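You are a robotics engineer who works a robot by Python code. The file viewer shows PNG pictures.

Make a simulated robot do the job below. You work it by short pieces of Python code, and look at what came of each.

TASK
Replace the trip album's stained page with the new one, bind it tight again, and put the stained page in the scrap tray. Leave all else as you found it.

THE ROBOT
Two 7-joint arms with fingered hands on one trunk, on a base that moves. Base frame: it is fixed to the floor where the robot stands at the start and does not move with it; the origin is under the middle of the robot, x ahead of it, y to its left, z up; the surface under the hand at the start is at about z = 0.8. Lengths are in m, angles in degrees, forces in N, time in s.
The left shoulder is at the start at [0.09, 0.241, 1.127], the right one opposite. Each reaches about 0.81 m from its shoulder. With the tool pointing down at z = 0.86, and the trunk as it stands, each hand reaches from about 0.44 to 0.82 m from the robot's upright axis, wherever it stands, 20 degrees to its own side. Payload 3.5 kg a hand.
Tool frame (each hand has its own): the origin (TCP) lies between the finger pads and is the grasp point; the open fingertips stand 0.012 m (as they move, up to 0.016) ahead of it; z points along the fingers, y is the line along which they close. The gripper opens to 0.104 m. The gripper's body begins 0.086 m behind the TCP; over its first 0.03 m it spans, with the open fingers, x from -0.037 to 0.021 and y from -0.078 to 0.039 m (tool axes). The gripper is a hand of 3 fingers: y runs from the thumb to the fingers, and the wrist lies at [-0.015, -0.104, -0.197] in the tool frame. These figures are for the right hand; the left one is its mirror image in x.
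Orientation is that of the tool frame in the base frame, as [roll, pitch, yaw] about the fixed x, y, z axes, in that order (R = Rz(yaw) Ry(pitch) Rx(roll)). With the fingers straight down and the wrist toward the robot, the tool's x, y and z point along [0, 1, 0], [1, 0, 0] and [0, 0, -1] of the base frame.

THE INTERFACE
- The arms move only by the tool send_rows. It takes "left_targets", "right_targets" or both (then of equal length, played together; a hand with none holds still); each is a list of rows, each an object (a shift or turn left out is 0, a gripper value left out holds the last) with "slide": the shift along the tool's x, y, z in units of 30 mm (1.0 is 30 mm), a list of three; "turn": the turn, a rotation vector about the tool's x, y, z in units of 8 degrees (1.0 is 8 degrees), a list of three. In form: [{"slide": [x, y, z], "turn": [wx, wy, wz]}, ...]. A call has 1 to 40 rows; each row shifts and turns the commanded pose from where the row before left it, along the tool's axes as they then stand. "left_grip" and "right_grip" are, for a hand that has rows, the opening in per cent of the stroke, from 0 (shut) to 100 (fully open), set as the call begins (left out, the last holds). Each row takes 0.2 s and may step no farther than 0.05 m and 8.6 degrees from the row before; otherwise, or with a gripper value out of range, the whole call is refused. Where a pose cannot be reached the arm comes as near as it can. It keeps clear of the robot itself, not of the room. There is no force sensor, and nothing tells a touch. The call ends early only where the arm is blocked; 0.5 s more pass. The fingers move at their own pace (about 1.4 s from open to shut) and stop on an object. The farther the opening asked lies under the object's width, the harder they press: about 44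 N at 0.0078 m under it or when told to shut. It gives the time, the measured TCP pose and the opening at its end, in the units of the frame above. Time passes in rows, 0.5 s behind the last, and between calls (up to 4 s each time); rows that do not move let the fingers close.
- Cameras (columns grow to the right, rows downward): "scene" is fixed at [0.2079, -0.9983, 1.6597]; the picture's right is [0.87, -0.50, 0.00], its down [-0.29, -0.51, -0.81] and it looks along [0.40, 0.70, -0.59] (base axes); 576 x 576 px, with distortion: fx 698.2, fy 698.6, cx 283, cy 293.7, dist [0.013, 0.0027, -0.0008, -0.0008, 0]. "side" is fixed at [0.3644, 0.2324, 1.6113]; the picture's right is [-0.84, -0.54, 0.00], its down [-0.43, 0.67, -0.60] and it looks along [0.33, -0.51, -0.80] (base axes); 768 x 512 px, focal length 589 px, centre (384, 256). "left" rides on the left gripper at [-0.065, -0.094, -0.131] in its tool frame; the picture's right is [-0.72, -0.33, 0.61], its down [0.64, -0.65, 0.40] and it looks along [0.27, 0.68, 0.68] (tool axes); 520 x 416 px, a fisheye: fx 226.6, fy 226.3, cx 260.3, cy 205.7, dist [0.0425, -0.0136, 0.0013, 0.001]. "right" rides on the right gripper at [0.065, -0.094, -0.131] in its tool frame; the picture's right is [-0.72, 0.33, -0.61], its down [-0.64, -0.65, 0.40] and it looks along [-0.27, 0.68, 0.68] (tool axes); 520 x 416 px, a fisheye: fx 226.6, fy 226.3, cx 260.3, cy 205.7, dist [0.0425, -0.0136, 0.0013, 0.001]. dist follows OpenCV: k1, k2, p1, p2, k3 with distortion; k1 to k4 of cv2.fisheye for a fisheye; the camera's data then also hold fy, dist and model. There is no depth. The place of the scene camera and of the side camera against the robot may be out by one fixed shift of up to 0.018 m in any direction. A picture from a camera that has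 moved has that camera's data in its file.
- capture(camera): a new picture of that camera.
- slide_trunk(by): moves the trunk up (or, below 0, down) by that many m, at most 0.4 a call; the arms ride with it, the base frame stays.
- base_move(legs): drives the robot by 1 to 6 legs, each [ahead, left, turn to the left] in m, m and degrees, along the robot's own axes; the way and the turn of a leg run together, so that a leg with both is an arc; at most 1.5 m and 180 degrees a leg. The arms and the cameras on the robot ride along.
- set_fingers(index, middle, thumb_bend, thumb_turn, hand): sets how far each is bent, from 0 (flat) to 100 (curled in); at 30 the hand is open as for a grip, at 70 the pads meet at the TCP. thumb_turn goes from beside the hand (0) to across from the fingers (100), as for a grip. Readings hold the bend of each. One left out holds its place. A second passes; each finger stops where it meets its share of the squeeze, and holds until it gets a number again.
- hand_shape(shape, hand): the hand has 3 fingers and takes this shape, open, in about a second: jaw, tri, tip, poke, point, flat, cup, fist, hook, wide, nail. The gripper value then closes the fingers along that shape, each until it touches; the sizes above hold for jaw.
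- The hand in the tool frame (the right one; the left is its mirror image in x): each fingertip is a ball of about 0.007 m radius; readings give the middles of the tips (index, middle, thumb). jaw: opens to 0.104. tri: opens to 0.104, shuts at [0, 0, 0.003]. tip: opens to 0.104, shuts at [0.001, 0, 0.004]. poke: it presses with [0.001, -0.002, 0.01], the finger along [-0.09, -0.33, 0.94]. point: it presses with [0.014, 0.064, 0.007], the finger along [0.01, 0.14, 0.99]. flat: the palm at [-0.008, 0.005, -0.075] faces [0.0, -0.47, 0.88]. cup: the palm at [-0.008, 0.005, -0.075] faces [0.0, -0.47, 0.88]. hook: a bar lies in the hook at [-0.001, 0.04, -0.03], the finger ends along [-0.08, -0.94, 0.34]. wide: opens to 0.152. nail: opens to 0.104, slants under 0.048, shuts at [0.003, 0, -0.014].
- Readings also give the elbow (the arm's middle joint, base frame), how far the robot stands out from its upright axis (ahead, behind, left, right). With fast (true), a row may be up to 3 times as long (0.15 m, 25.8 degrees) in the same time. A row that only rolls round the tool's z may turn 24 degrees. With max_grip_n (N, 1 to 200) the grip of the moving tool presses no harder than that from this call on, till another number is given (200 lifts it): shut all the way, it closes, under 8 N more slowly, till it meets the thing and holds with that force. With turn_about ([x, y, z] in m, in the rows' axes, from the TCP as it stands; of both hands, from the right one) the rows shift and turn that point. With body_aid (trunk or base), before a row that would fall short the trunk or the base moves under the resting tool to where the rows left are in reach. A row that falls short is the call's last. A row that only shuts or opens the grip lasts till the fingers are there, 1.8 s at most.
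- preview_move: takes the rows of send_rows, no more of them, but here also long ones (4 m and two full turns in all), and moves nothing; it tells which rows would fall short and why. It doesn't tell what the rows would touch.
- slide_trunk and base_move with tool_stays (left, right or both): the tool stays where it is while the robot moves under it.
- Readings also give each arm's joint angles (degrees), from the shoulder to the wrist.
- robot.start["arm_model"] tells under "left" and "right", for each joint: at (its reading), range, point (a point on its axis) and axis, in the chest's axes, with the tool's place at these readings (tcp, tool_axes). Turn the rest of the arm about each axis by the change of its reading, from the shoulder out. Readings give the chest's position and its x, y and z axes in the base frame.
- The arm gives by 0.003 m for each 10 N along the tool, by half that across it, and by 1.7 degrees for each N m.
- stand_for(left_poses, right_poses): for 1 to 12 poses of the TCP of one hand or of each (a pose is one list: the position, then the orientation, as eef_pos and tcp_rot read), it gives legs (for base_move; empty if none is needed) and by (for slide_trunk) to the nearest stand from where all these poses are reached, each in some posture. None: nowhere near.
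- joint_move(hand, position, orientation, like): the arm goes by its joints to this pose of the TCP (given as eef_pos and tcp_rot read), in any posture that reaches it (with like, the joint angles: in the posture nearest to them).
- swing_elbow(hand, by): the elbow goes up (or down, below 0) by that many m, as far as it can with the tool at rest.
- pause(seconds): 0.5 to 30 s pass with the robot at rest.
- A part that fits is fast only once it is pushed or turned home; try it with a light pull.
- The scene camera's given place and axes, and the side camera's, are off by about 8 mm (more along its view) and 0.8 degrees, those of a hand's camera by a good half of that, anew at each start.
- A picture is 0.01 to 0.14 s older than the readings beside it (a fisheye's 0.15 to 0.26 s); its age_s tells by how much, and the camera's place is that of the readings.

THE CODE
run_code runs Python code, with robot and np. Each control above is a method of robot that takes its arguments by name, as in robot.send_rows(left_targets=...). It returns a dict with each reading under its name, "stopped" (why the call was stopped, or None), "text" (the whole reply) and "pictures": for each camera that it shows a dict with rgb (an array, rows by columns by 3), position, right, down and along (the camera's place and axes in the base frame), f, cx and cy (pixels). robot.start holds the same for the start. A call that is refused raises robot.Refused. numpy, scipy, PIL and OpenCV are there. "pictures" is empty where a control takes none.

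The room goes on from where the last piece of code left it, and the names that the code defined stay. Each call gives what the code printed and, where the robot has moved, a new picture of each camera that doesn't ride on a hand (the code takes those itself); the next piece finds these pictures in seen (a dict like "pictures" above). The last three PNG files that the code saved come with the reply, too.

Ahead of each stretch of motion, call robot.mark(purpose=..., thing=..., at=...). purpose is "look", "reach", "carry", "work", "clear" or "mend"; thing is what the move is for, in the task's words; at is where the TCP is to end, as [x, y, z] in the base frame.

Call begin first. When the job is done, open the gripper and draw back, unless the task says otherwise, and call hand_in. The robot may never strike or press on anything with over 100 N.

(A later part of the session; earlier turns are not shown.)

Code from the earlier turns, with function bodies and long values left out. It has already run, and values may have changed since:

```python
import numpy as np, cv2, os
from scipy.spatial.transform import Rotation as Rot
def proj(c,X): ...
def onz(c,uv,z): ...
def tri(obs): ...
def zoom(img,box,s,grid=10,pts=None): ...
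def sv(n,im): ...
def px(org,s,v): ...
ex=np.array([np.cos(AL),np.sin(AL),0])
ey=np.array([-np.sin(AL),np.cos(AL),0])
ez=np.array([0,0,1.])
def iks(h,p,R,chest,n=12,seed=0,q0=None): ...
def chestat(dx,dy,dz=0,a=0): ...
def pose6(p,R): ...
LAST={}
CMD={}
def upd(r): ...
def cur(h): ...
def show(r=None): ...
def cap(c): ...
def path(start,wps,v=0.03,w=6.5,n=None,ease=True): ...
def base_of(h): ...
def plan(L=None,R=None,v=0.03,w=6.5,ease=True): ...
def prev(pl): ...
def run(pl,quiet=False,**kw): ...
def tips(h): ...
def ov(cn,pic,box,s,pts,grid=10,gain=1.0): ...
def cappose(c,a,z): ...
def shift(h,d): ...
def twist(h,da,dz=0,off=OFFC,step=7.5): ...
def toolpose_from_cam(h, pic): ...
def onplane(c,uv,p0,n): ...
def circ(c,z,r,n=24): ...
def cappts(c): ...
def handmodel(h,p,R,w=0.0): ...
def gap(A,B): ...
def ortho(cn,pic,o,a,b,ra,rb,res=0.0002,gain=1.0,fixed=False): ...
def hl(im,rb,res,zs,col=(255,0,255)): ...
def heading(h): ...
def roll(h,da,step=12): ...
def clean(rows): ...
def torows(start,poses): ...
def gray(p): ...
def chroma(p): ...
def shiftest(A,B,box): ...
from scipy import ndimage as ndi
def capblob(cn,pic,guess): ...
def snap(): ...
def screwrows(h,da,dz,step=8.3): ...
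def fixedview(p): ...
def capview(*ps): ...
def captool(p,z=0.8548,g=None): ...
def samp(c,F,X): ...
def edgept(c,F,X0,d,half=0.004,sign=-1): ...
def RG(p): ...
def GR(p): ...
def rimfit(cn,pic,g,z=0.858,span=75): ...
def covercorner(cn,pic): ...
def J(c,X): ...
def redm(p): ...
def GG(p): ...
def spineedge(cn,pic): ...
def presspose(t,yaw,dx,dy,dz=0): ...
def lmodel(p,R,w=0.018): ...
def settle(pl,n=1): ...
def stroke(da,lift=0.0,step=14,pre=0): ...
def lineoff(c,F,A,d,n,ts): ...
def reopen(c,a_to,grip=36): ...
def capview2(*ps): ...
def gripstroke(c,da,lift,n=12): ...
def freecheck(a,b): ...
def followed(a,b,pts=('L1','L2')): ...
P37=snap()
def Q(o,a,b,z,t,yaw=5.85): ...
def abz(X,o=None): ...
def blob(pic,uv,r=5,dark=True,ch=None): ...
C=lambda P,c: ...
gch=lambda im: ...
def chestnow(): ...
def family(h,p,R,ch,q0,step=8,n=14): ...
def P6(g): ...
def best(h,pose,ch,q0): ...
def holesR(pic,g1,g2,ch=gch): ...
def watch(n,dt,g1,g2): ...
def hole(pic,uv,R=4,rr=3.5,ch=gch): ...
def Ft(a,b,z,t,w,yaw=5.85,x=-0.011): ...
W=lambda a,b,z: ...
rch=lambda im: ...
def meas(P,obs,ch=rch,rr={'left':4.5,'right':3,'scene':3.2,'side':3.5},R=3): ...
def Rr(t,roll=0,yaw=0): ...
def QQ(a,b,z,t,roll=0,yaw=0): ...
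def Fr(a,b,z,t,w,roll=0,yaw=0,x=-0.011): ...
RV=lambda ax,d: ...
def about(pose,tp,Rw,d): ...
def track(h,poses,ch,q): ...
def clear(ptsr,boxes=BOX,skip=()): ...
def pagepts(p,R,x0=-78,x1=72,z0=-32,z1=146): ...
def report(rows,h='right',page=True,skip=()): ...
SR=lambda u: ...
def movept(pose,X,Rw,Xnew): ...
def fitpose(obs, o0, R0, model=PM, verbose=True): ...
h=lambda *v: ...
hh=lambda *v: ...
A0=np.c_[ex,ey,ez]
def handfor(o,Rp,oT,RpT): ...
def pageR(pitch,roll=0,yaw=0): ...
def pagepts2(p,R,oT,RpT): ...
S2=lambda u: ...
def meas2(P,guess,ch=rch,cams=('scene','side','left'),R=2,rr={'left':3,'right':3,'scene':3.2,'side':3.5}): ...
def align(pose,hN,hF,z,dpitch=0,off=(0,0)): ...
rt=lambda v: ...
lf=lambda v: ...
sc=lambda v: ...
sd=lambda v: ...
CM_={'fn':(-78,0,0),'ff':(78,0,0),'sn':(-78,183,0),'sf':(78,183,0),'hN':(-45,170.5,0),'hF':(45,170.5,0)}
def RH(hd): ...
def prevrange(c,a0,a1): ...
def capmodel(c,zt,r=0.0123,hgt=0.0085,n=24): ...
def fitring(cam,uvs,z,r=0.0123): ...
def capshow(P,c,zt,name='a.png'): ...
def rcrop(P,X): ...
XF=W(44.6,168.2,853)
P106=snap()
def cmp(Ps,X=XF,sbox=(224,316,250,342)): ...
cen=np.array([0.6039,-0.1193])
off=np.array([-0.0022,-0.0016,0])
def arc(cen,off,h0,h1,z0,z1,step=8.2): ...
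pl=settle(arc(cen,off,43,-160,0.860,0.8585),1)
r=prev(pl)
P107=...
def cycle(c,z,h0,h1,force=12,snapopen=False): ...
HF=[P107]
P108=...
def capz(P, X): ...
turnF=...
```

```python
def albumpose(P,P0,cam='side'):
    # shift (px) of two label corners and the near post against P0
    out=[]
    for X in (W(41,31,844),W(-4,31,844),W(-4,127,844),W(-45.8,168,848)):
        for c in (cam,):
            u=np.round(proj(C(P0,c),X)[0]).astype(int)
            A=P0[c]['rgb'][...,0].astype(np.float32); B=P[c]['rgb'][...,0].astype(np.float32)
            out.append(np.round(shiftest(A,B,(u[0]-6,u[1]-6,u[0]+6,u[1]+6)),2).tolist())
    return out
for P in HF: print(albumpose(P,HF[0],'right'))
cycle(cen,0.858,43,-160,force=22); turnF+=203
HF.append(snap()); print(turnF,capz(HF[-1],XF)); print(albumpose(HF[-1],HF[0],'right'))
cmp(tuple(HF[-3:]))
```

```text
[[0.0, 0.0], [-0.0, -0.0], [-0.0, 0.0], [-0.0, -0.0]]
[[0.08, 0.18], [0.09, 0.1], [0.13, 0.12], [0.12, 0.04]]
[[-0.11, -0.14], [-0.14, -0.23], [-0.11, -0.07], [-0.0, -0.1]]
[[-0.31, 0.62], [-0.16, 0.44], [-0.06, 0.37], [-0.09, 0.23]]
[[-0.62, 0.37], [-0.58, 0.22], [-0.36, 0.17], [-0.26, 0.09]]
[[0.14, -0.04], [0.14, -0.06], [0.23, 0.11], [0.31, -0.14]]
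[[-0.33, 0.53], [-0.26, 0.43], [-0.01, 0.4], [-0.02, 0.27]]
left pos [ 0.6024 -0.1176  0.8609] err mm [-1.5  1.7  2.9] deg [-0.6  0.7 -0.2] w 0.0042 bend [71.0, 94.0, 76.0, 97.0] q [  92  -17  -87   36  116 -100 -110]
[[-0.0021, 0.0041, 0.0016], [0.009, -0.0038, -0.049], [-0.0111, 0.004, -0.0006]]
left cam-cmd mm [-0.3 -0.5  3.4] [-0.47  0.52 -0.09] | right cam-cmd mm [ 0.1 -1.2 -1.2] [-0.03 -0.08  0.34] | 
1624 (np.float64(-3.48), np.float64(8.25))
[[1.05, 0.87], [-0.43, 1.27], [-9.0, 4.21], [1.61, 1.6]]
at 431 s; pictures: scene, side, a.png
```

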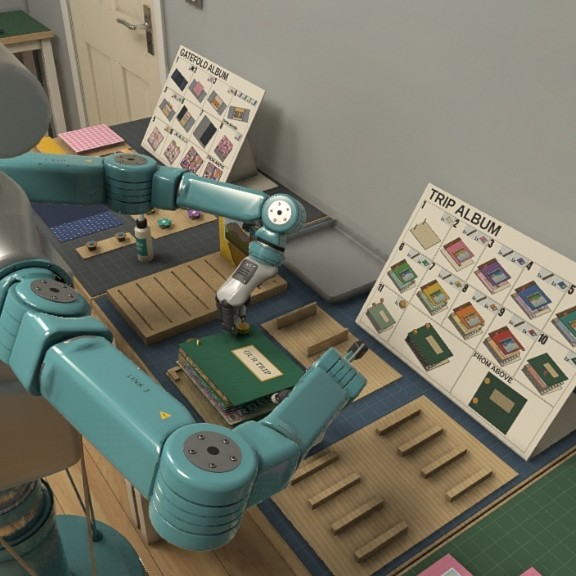

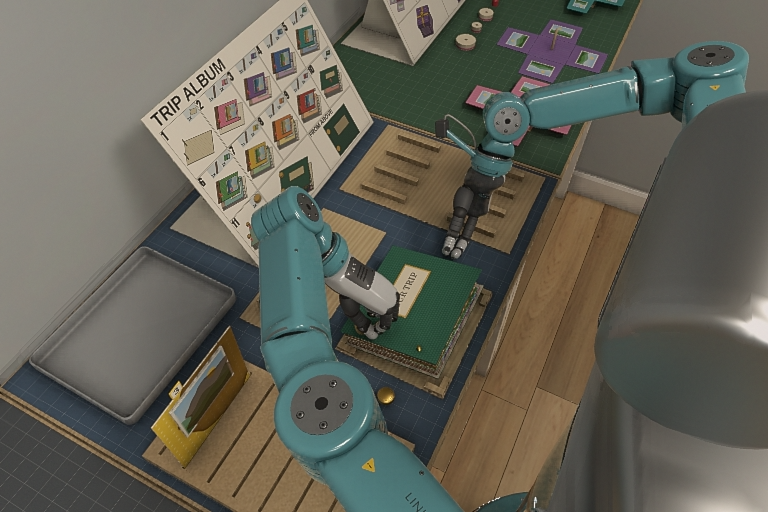

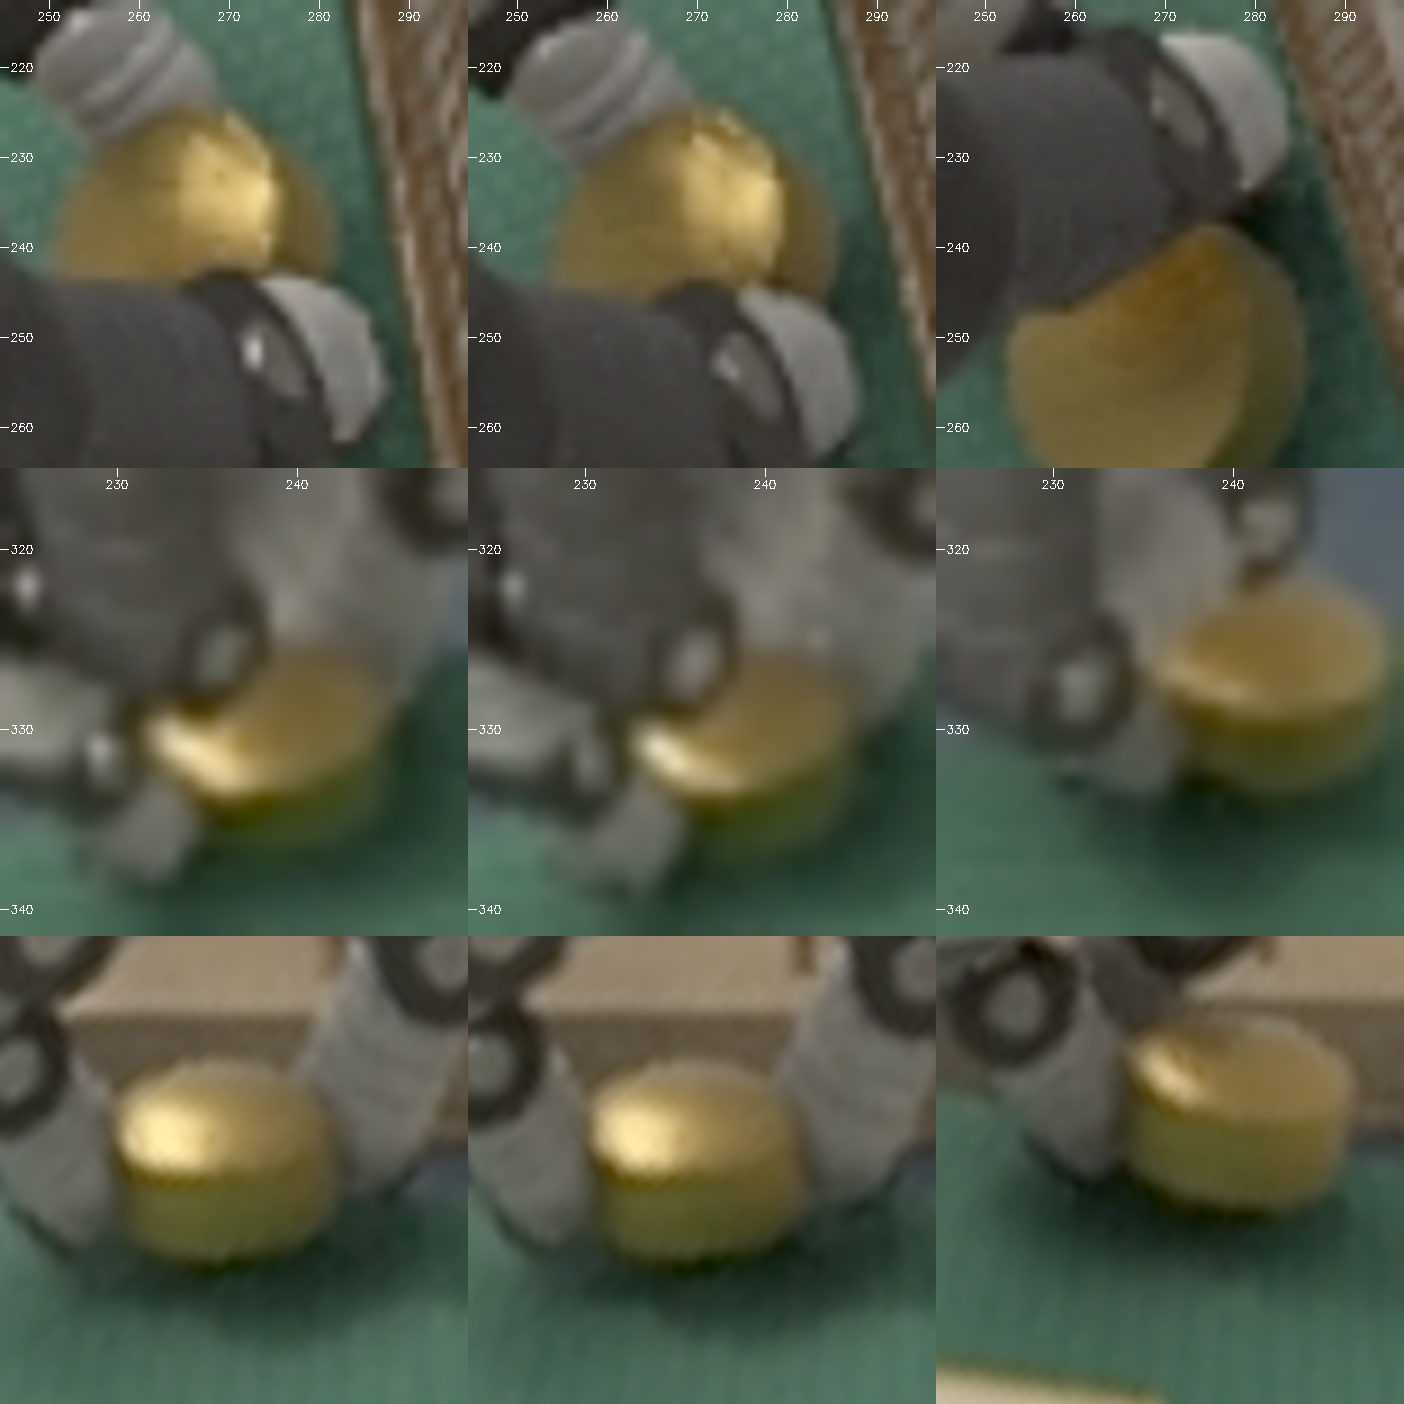

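```python
P110=snap()
sv('a.png',np.hstack([zoom(P110['scene']['rgb'],(155,300,315,450),6),zoom(P110['side']['rgb'],(325,235,505,415),5)]))
sv('b.png',np.hstack([ov('left',P110['left'],(170,90,420,340),4,[],gain=1.3)[:960],ov('right',P110['right'],(80,150,320,390),4,[],gain=1.3)]))
print(tips('left'),abz(tips('left')),abz(tips('right')))
```

```text
left cam-cmd mm [-0.5 -0.8  3.4] [-0.38  0.55 -0.13] | right cam-cmd mm [ 0.1 -1.4 -1.3] [-0.02 -0.08  0.34] | 
[[ 0.5978 -0.117   0.8593]
 [ 0.6096 -0.1243  0.9099]
 [ 0.5949 -0.1085  0.8615]] [[ 37.  171.2 859.3]
 [ 48.  162.8 909.9]
 [ 35.  180.  861.5]] [[  5.4 -30.1 840. ]
 [-11.1 -29.2 840.5]
 [ -1.1 -19.5 867. ]]
at 431 s; pictures: a.png, b.png
```

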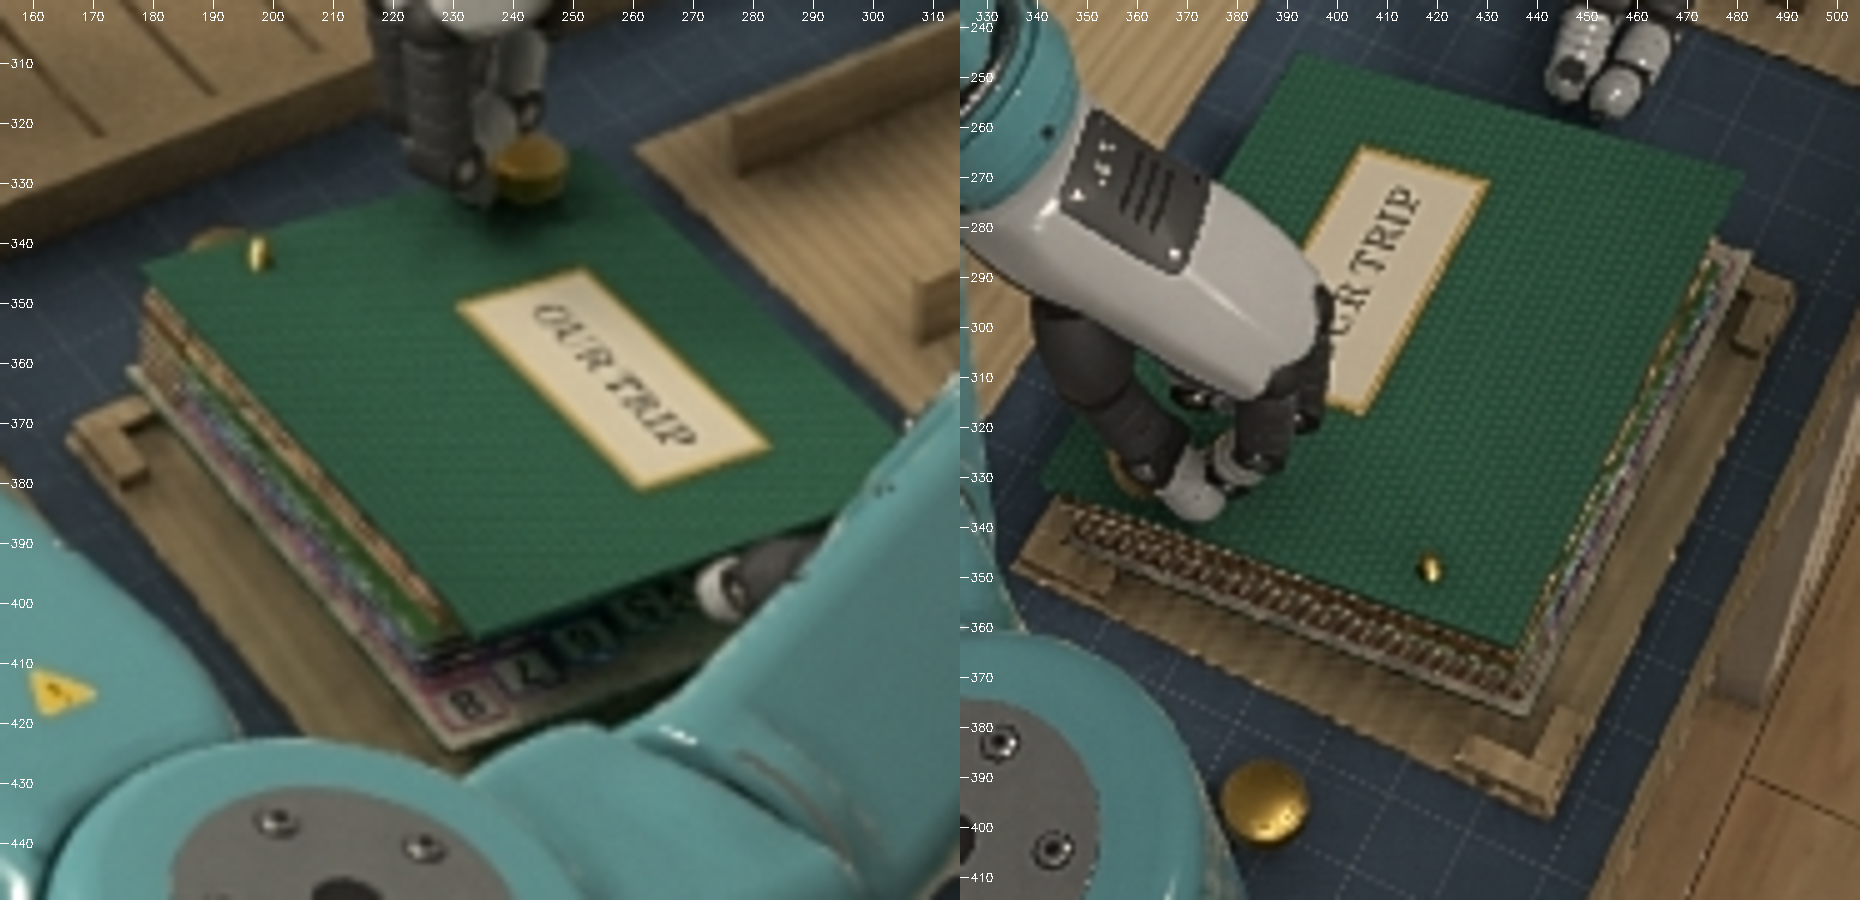

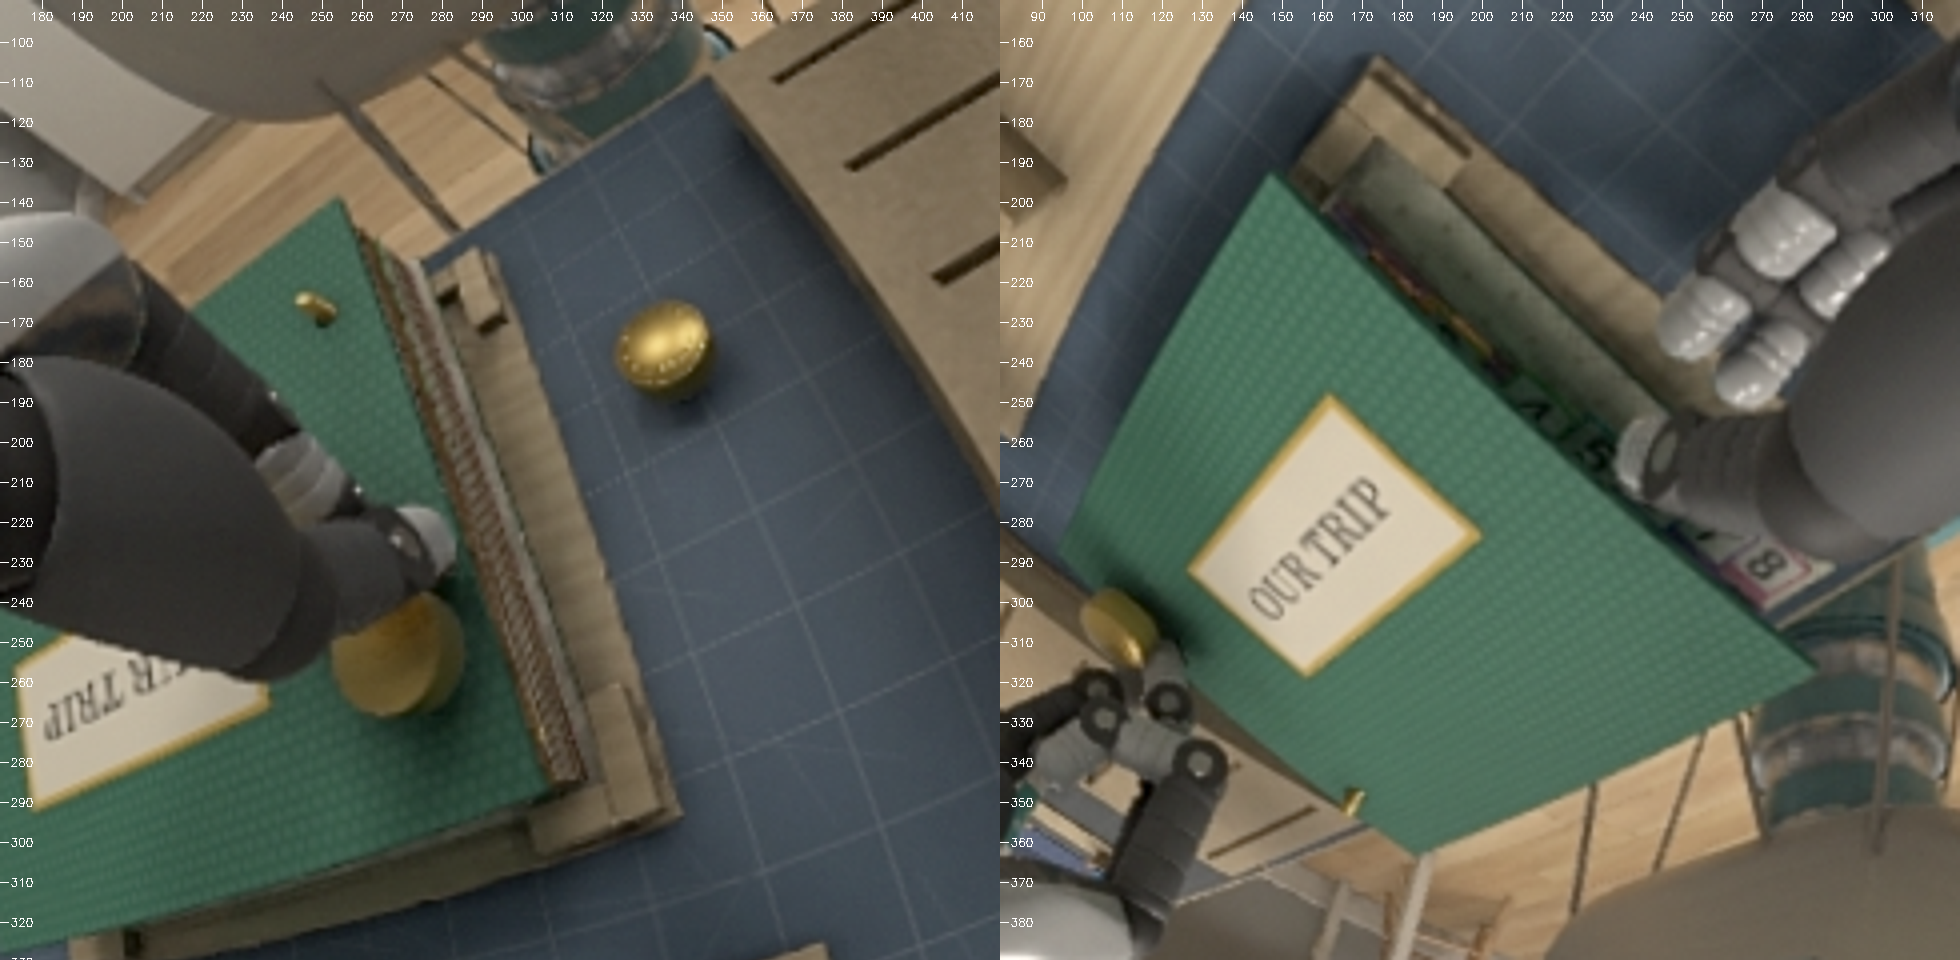

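```python
cs,cd,cr,cl=[C(P110,c) for c in ('scene','side','right','left')]
S_=lambda v:px((155,300),6,v); D_=lambda v:px((325,235),5,(v[0]-960,v[1])); L_=lambda v:px((170,90),4,v); R_=lambda v:px((80,150),4,(v[0]-1000,v[1]))
obs=[(cs,'sn',S_((138,266))),(cs,'fn',S_((479,637))),(cd,'ff',D_((1299,53))),(cd,'fn',D_((1746,175))),(cd,'sn',D_((1519,646))),(cd,'sf',D_((1040,487))),
     (cl,'sn',L_((340,198))),(cl,'sf',L_((549,790))),(cr,'ff',R_((1271,171))),(cr,'fn',R_((1817,667))),(cr,'sn',R_((1421,853))),(cr,'sf',R_((1058,549)))]
o,R=fitpose(obs,W(5,0,855),A0,CM_)
for k,v in CM_.items(): print(k,abz(o+R@np.array(v)/1000))
print('rot (a,b,z)',np.round(np.degrees(Rot.from_matrix(R@A0.T).as_rotvec())@A0,2))
for nm,ob in (('back sn',[(cs,S_((127,368))),(cd,D_((1527,715))),(cl,L_((418,260)))]),('back fn',[(cs,S_((451,748))),(cd,D_((1749,252))),(cr,R_((1832,570)))])):
    X,res=tri(ob); print(nm,abz(X),res)
print('back ff',abz(onz(cr,R_((1377,137)),0.8085)),'back sf',abz(onz(cl,L_((590,786)),0.8085)))
o_=W(0,90,811.6)
sv('a.png',np.hstack([ortho('side',P110['side'],o_,ex,ey,(-0.11,0.11),(-0.12,0.12),0.0003,1.3),ortho('side',robot.start['pictures']['side'],o_,ex,ey,(-0.11,0.11),(-0.12,0.12),0.0003,1.3)]))
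```

```text
[('sn', [-0.3, 0.7]), ('fn', [-0.3, -0.2]), ('ff', [0.5, -0.4]), ('fn', [-0.0, -1.0]), ('sn', [0.4, 0.4]), ('sf', [0.5, -0.7]), ('sn', [0.2, -1.6]), ('sf', [-0.1, -1.2]), ('ff', [0.1, -0.8]), ('fn', [-0.8, -0.4]), ('sn', [-2.2, -0.5]), ('sf', [-0.5, -0.7])]
fn [[-66.3  -2.  870.1]]
ff [[ 87.6   0.8 844.5]]
sn [[-70.1 180.9 867.9]]
sf [[ 83.8 183.8 842.3]]
hN [[-37.3 169.  862.6]]
hF [[ 51.5 170.7 847.9]]
rot (a,b,z) [-0.77  9.43  1.13]
back sn [[-75.  181.2 831.1]] [[0.6, 0.5], [-0.2, -0.1], [0.2, -1.3]]
back fn [[-75.   -0.6 832.8]] [[-0.1, -0.4], [0.9, -0.1], [-0.9, -1.0]]
back ff [[ 77.3   0.8 808.5]] back sf [[ 77.9 178.1 808.5]]
at 431 s; pictures: a.png
```

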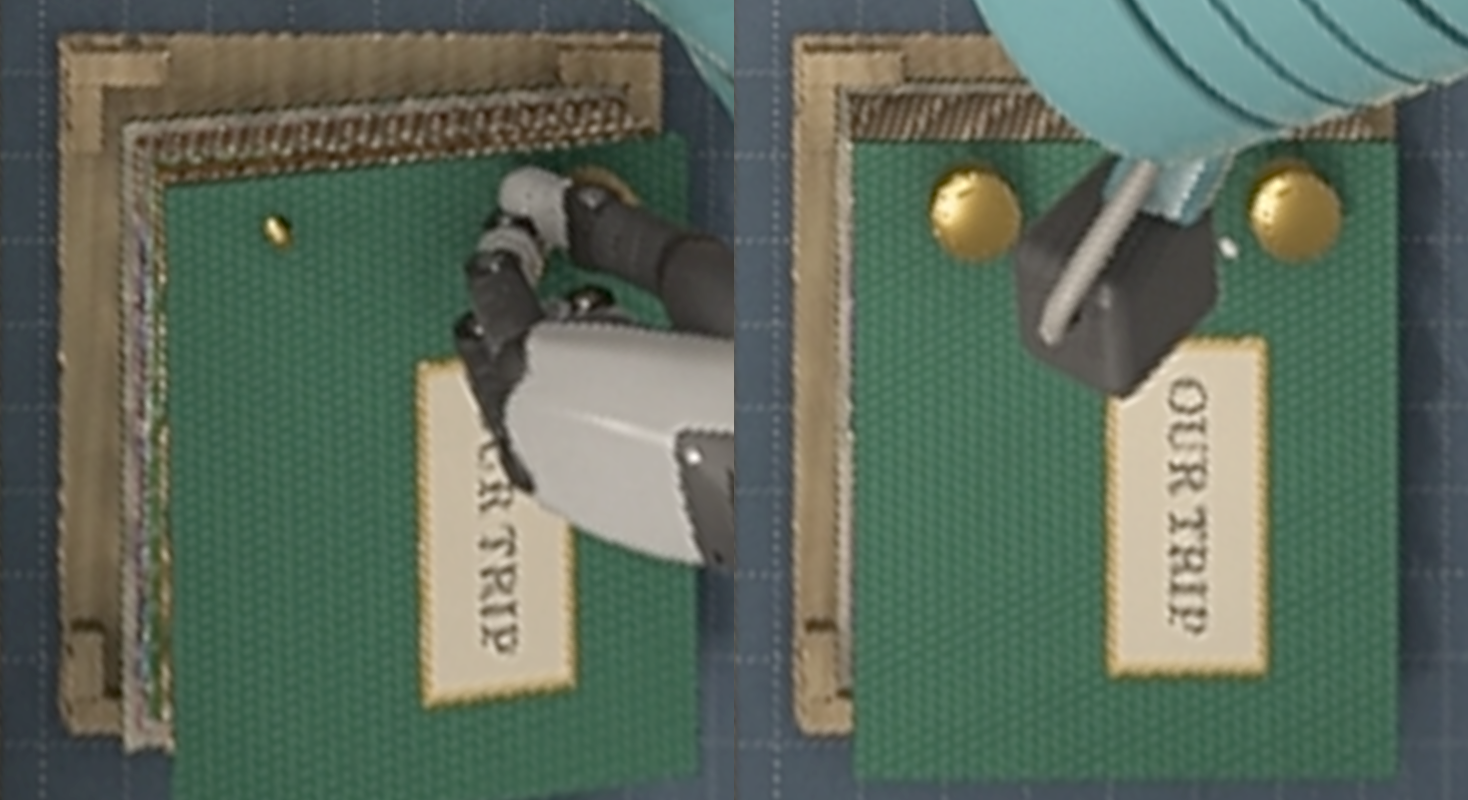

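```python
p0,R0_=CMD['left']
ps=[(p0-ex*d/1000+np.array([0,0,z/1000]),R0_) for d,z in ((1.5,0.5),(3.2,1),(5,1),(6.8,1),(8.6,1),(10.4,1),(12.2,1.5),(14,3),(15,8),(15,15),(15,20),(15,20))]
pl={'left':ps}; r=prev(pl)
if 'every row' in r['text']:
    robot.mark(purpose="mend",thing="the album, let back down into its frame",at=ps[-1][0].tolist())
    run(pl); print(LAST['left_fingertips'])
    P111=snap()
    sv('a.png',np.hstack([zoom(P111['scene']['rgb'],(155,300,315,450),6),zoom(P111['side']['rgb'],(325,235,505,415),5)]))
    sv('b.png',np.hstack([ov('left',P111['left'],(170,90,420,340),4,[],gain=1.3)[:960],ov('right',P111['right'],(80,150,320,390),4,[],gain=1.3)]))
```

```text
12 rows: every row is in reach
left fingertips at the last pose, as now bent (base frame): [[0.586, -0.119, 0.876], [0.597, -0.128, 0.929], [0.58, -0.113, 0.882]]
left pos [ 0.5909 -0.1197  0.878 ] err mm [1.9 1.1 0. ] deg [-0.   0.3 -0.3] w 0.0 bend [68.0, 93.0, 70.0, 100.0] q [  94  -14  -87   46  118  -99 -104]
[[-0.0016, 0.006, 0.0048], [0.0092, -0.0044, -0.0484], [-0.0026, -0.0045, 0.0024]]
left cam-cmd mm [2.8 0.  0.8] [-0.03  0.27 -0.27] | right cam-cmd mm [ 1.2 -2.3 -1.9] [-0.1   0.05  0.34] |
at 434 s; pictures: scene, side, a.png, b.png
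```

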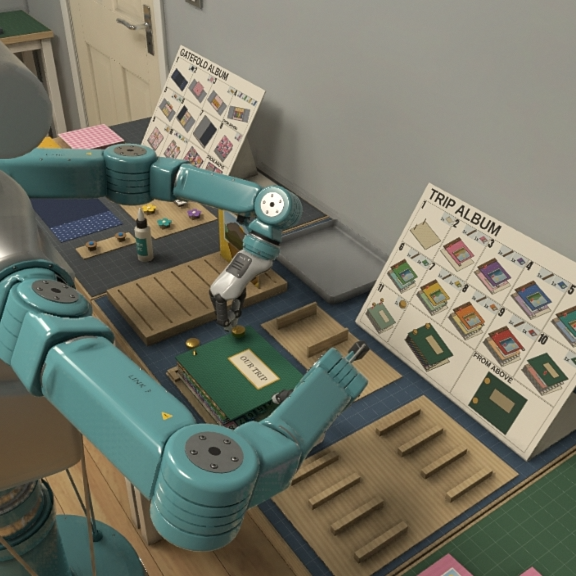

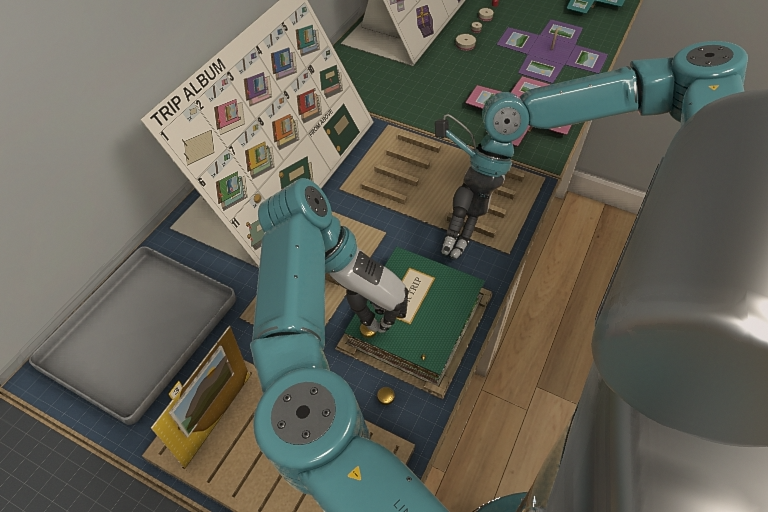

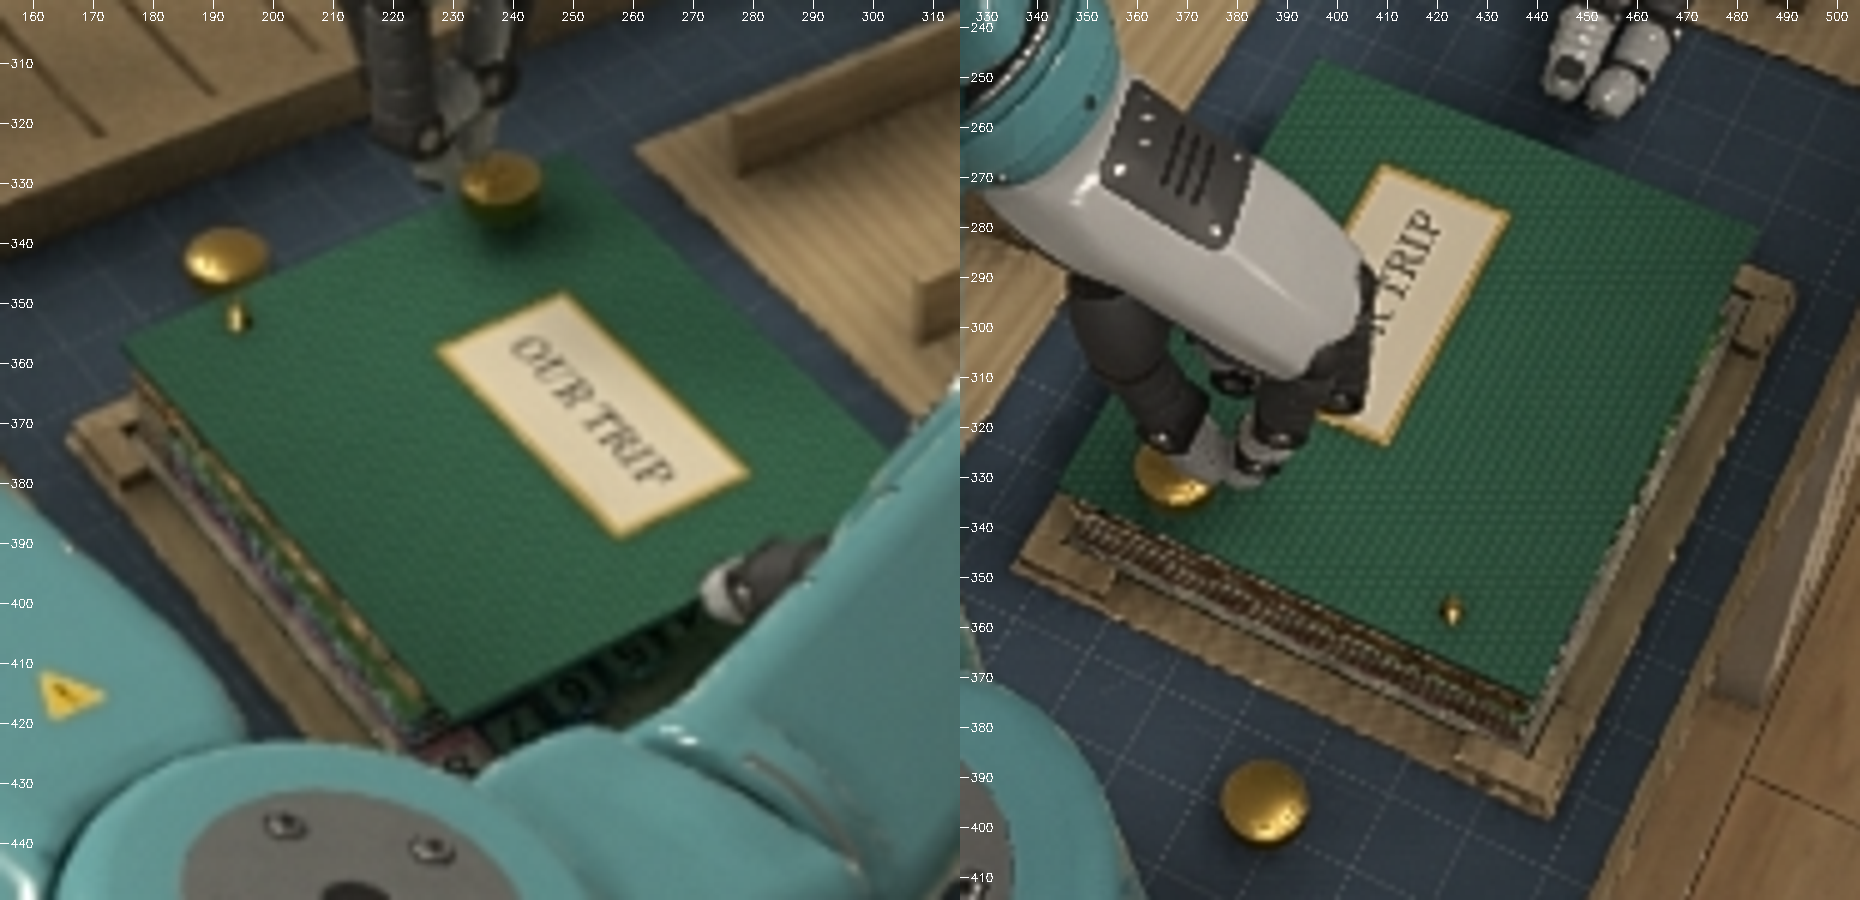

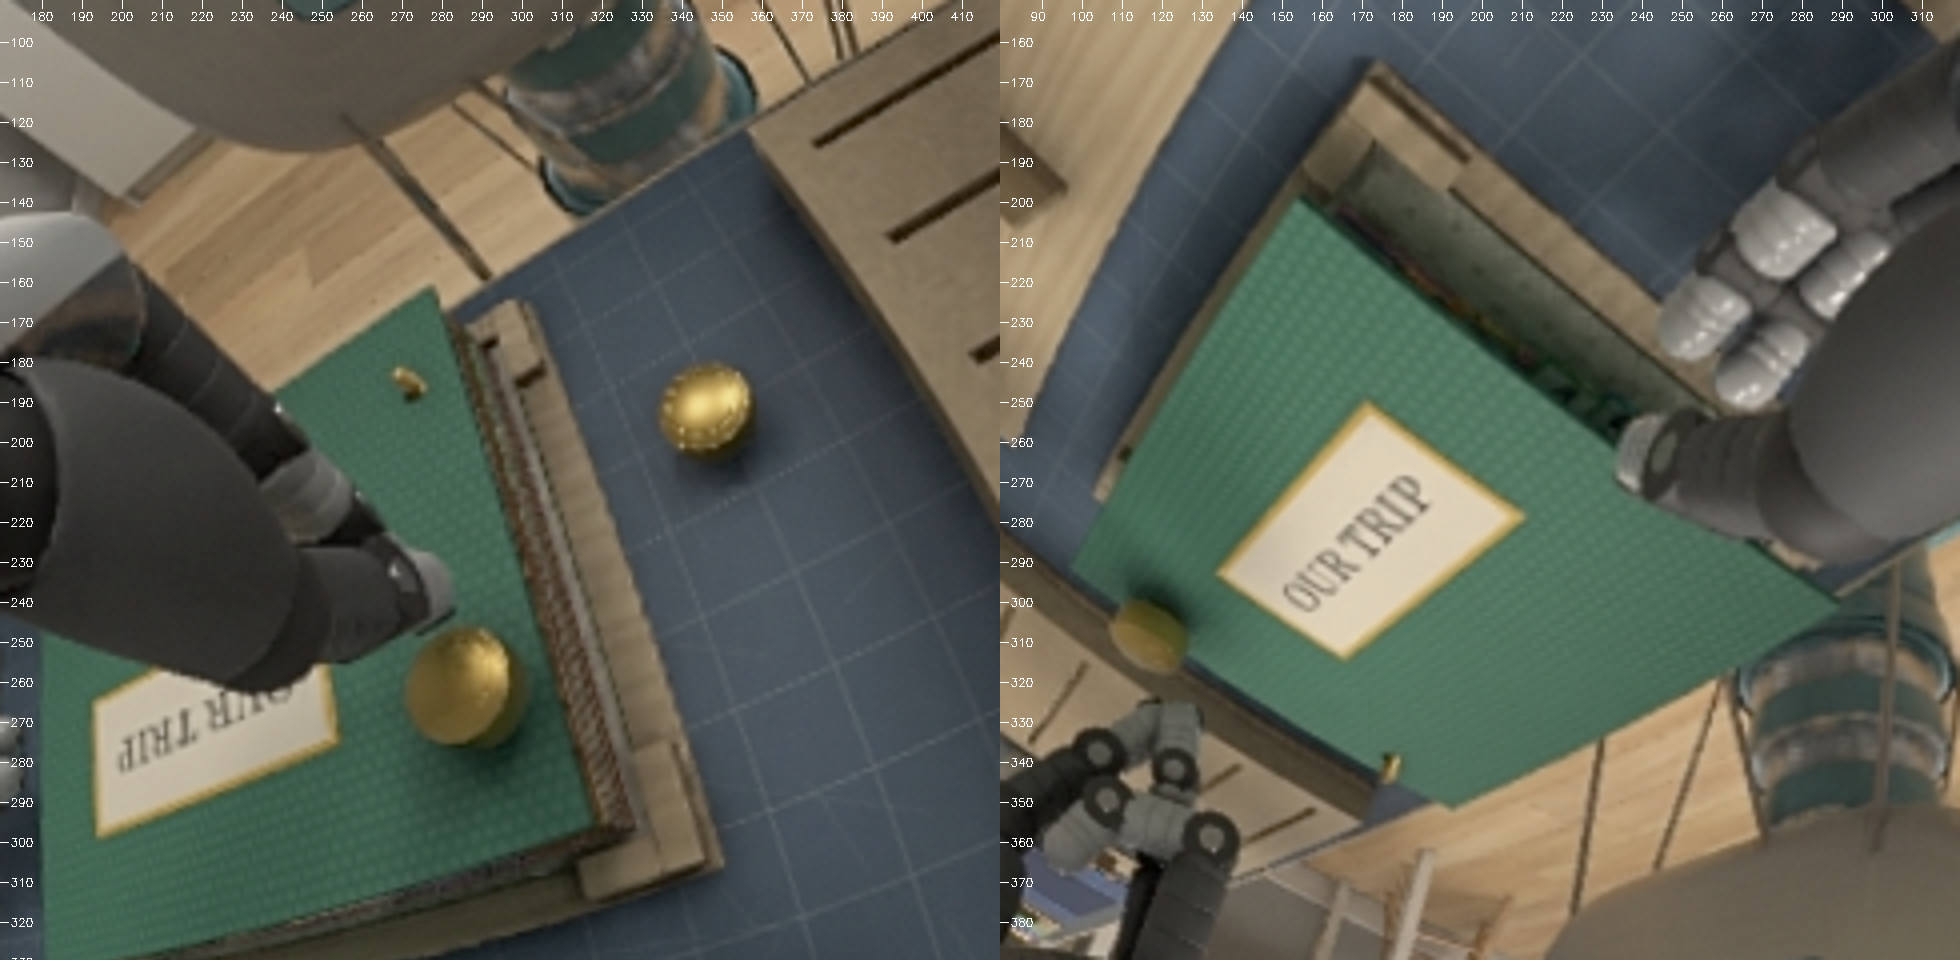

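```python
X,uv,n=capblob('side',P111['side'],np.array([0.5382,-0.0616,0.8093])); print(X)
cN=np.array([0.5359,-0.0620,0.812])
pl=settle(plan(L=[(np.array([0.575,-0.105,0.884]),RH(-125)),(np.array([0.545,-0.068,0.868]),RH(-45)),(cN+[0,0,0.033],RH(-10)),(cN+[0,0,0.015],RH(0))],v=0.014,w=8),1); r=prev(pl)
if 'every row' in r['text']:
    robot.mark(purpose="reach",thing="the near screw cap",at=cN.tolist())
    run(pl,left_grip=36,max_grip_n=12)
    P112=snap()
    print(captool(P112,z=0.8093,g=(0.5382,-0.0616)), LAST['left_fingertips'])
    sv('a.png',np.hstack([zoom(P112['left']['rgb'],(200,170,340,310),6),zoom(P112['scene']['rgb'],(160,270,300,410),6)]))
    st=robot.start['pictures']
    sv('b.png',np.vstack([np.hstack([zoom(p['scene']['rgb'],(222,318,262,364),16) for p in (st,P112)]+[zoom(P[0]['side']['rgb'],(355,305,395,351),16) for P in ([st],)])]))
```

```text
[ 0.5386 -0.0618  0.8093]
24 rows: every row is in reach
left fingertips at the last pose, as now bent (base frame): [[0.543, -0.062, 0.822], [0.534, -0.052, 0.876], [0.533, -0.064, 0.826]]
left pos [ 0.5378 -0.0611  0.8277] err mm [1.9 0.9 0.7] deg [-0.2  0.2 -0.3] w 0.0358 bend [55.0, 93.0, 57.0, 100.0] q [  90    8 -101  123   38  -99  109]
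left cam-cmd mm [2.6 0.3 2.6] [-0.11  0.25 -0.45] | right cam-cmd mm [ 1.3 -2.4 -1.9] [-0.11  0.05  0.33] | 
(array([0.0003, 0.0003, 0.0203]), array([278.9075, 245.0663]), array([ 0.5387, -0.0615,  0.8093])) [[-0.0001, 0.0262, 0.004], [0.0082, -0.0035, -0.0476], [-0.0001, -0.0264, 0.0033]]
at 439 s; pictures: scene, side, a.png, b.png
```

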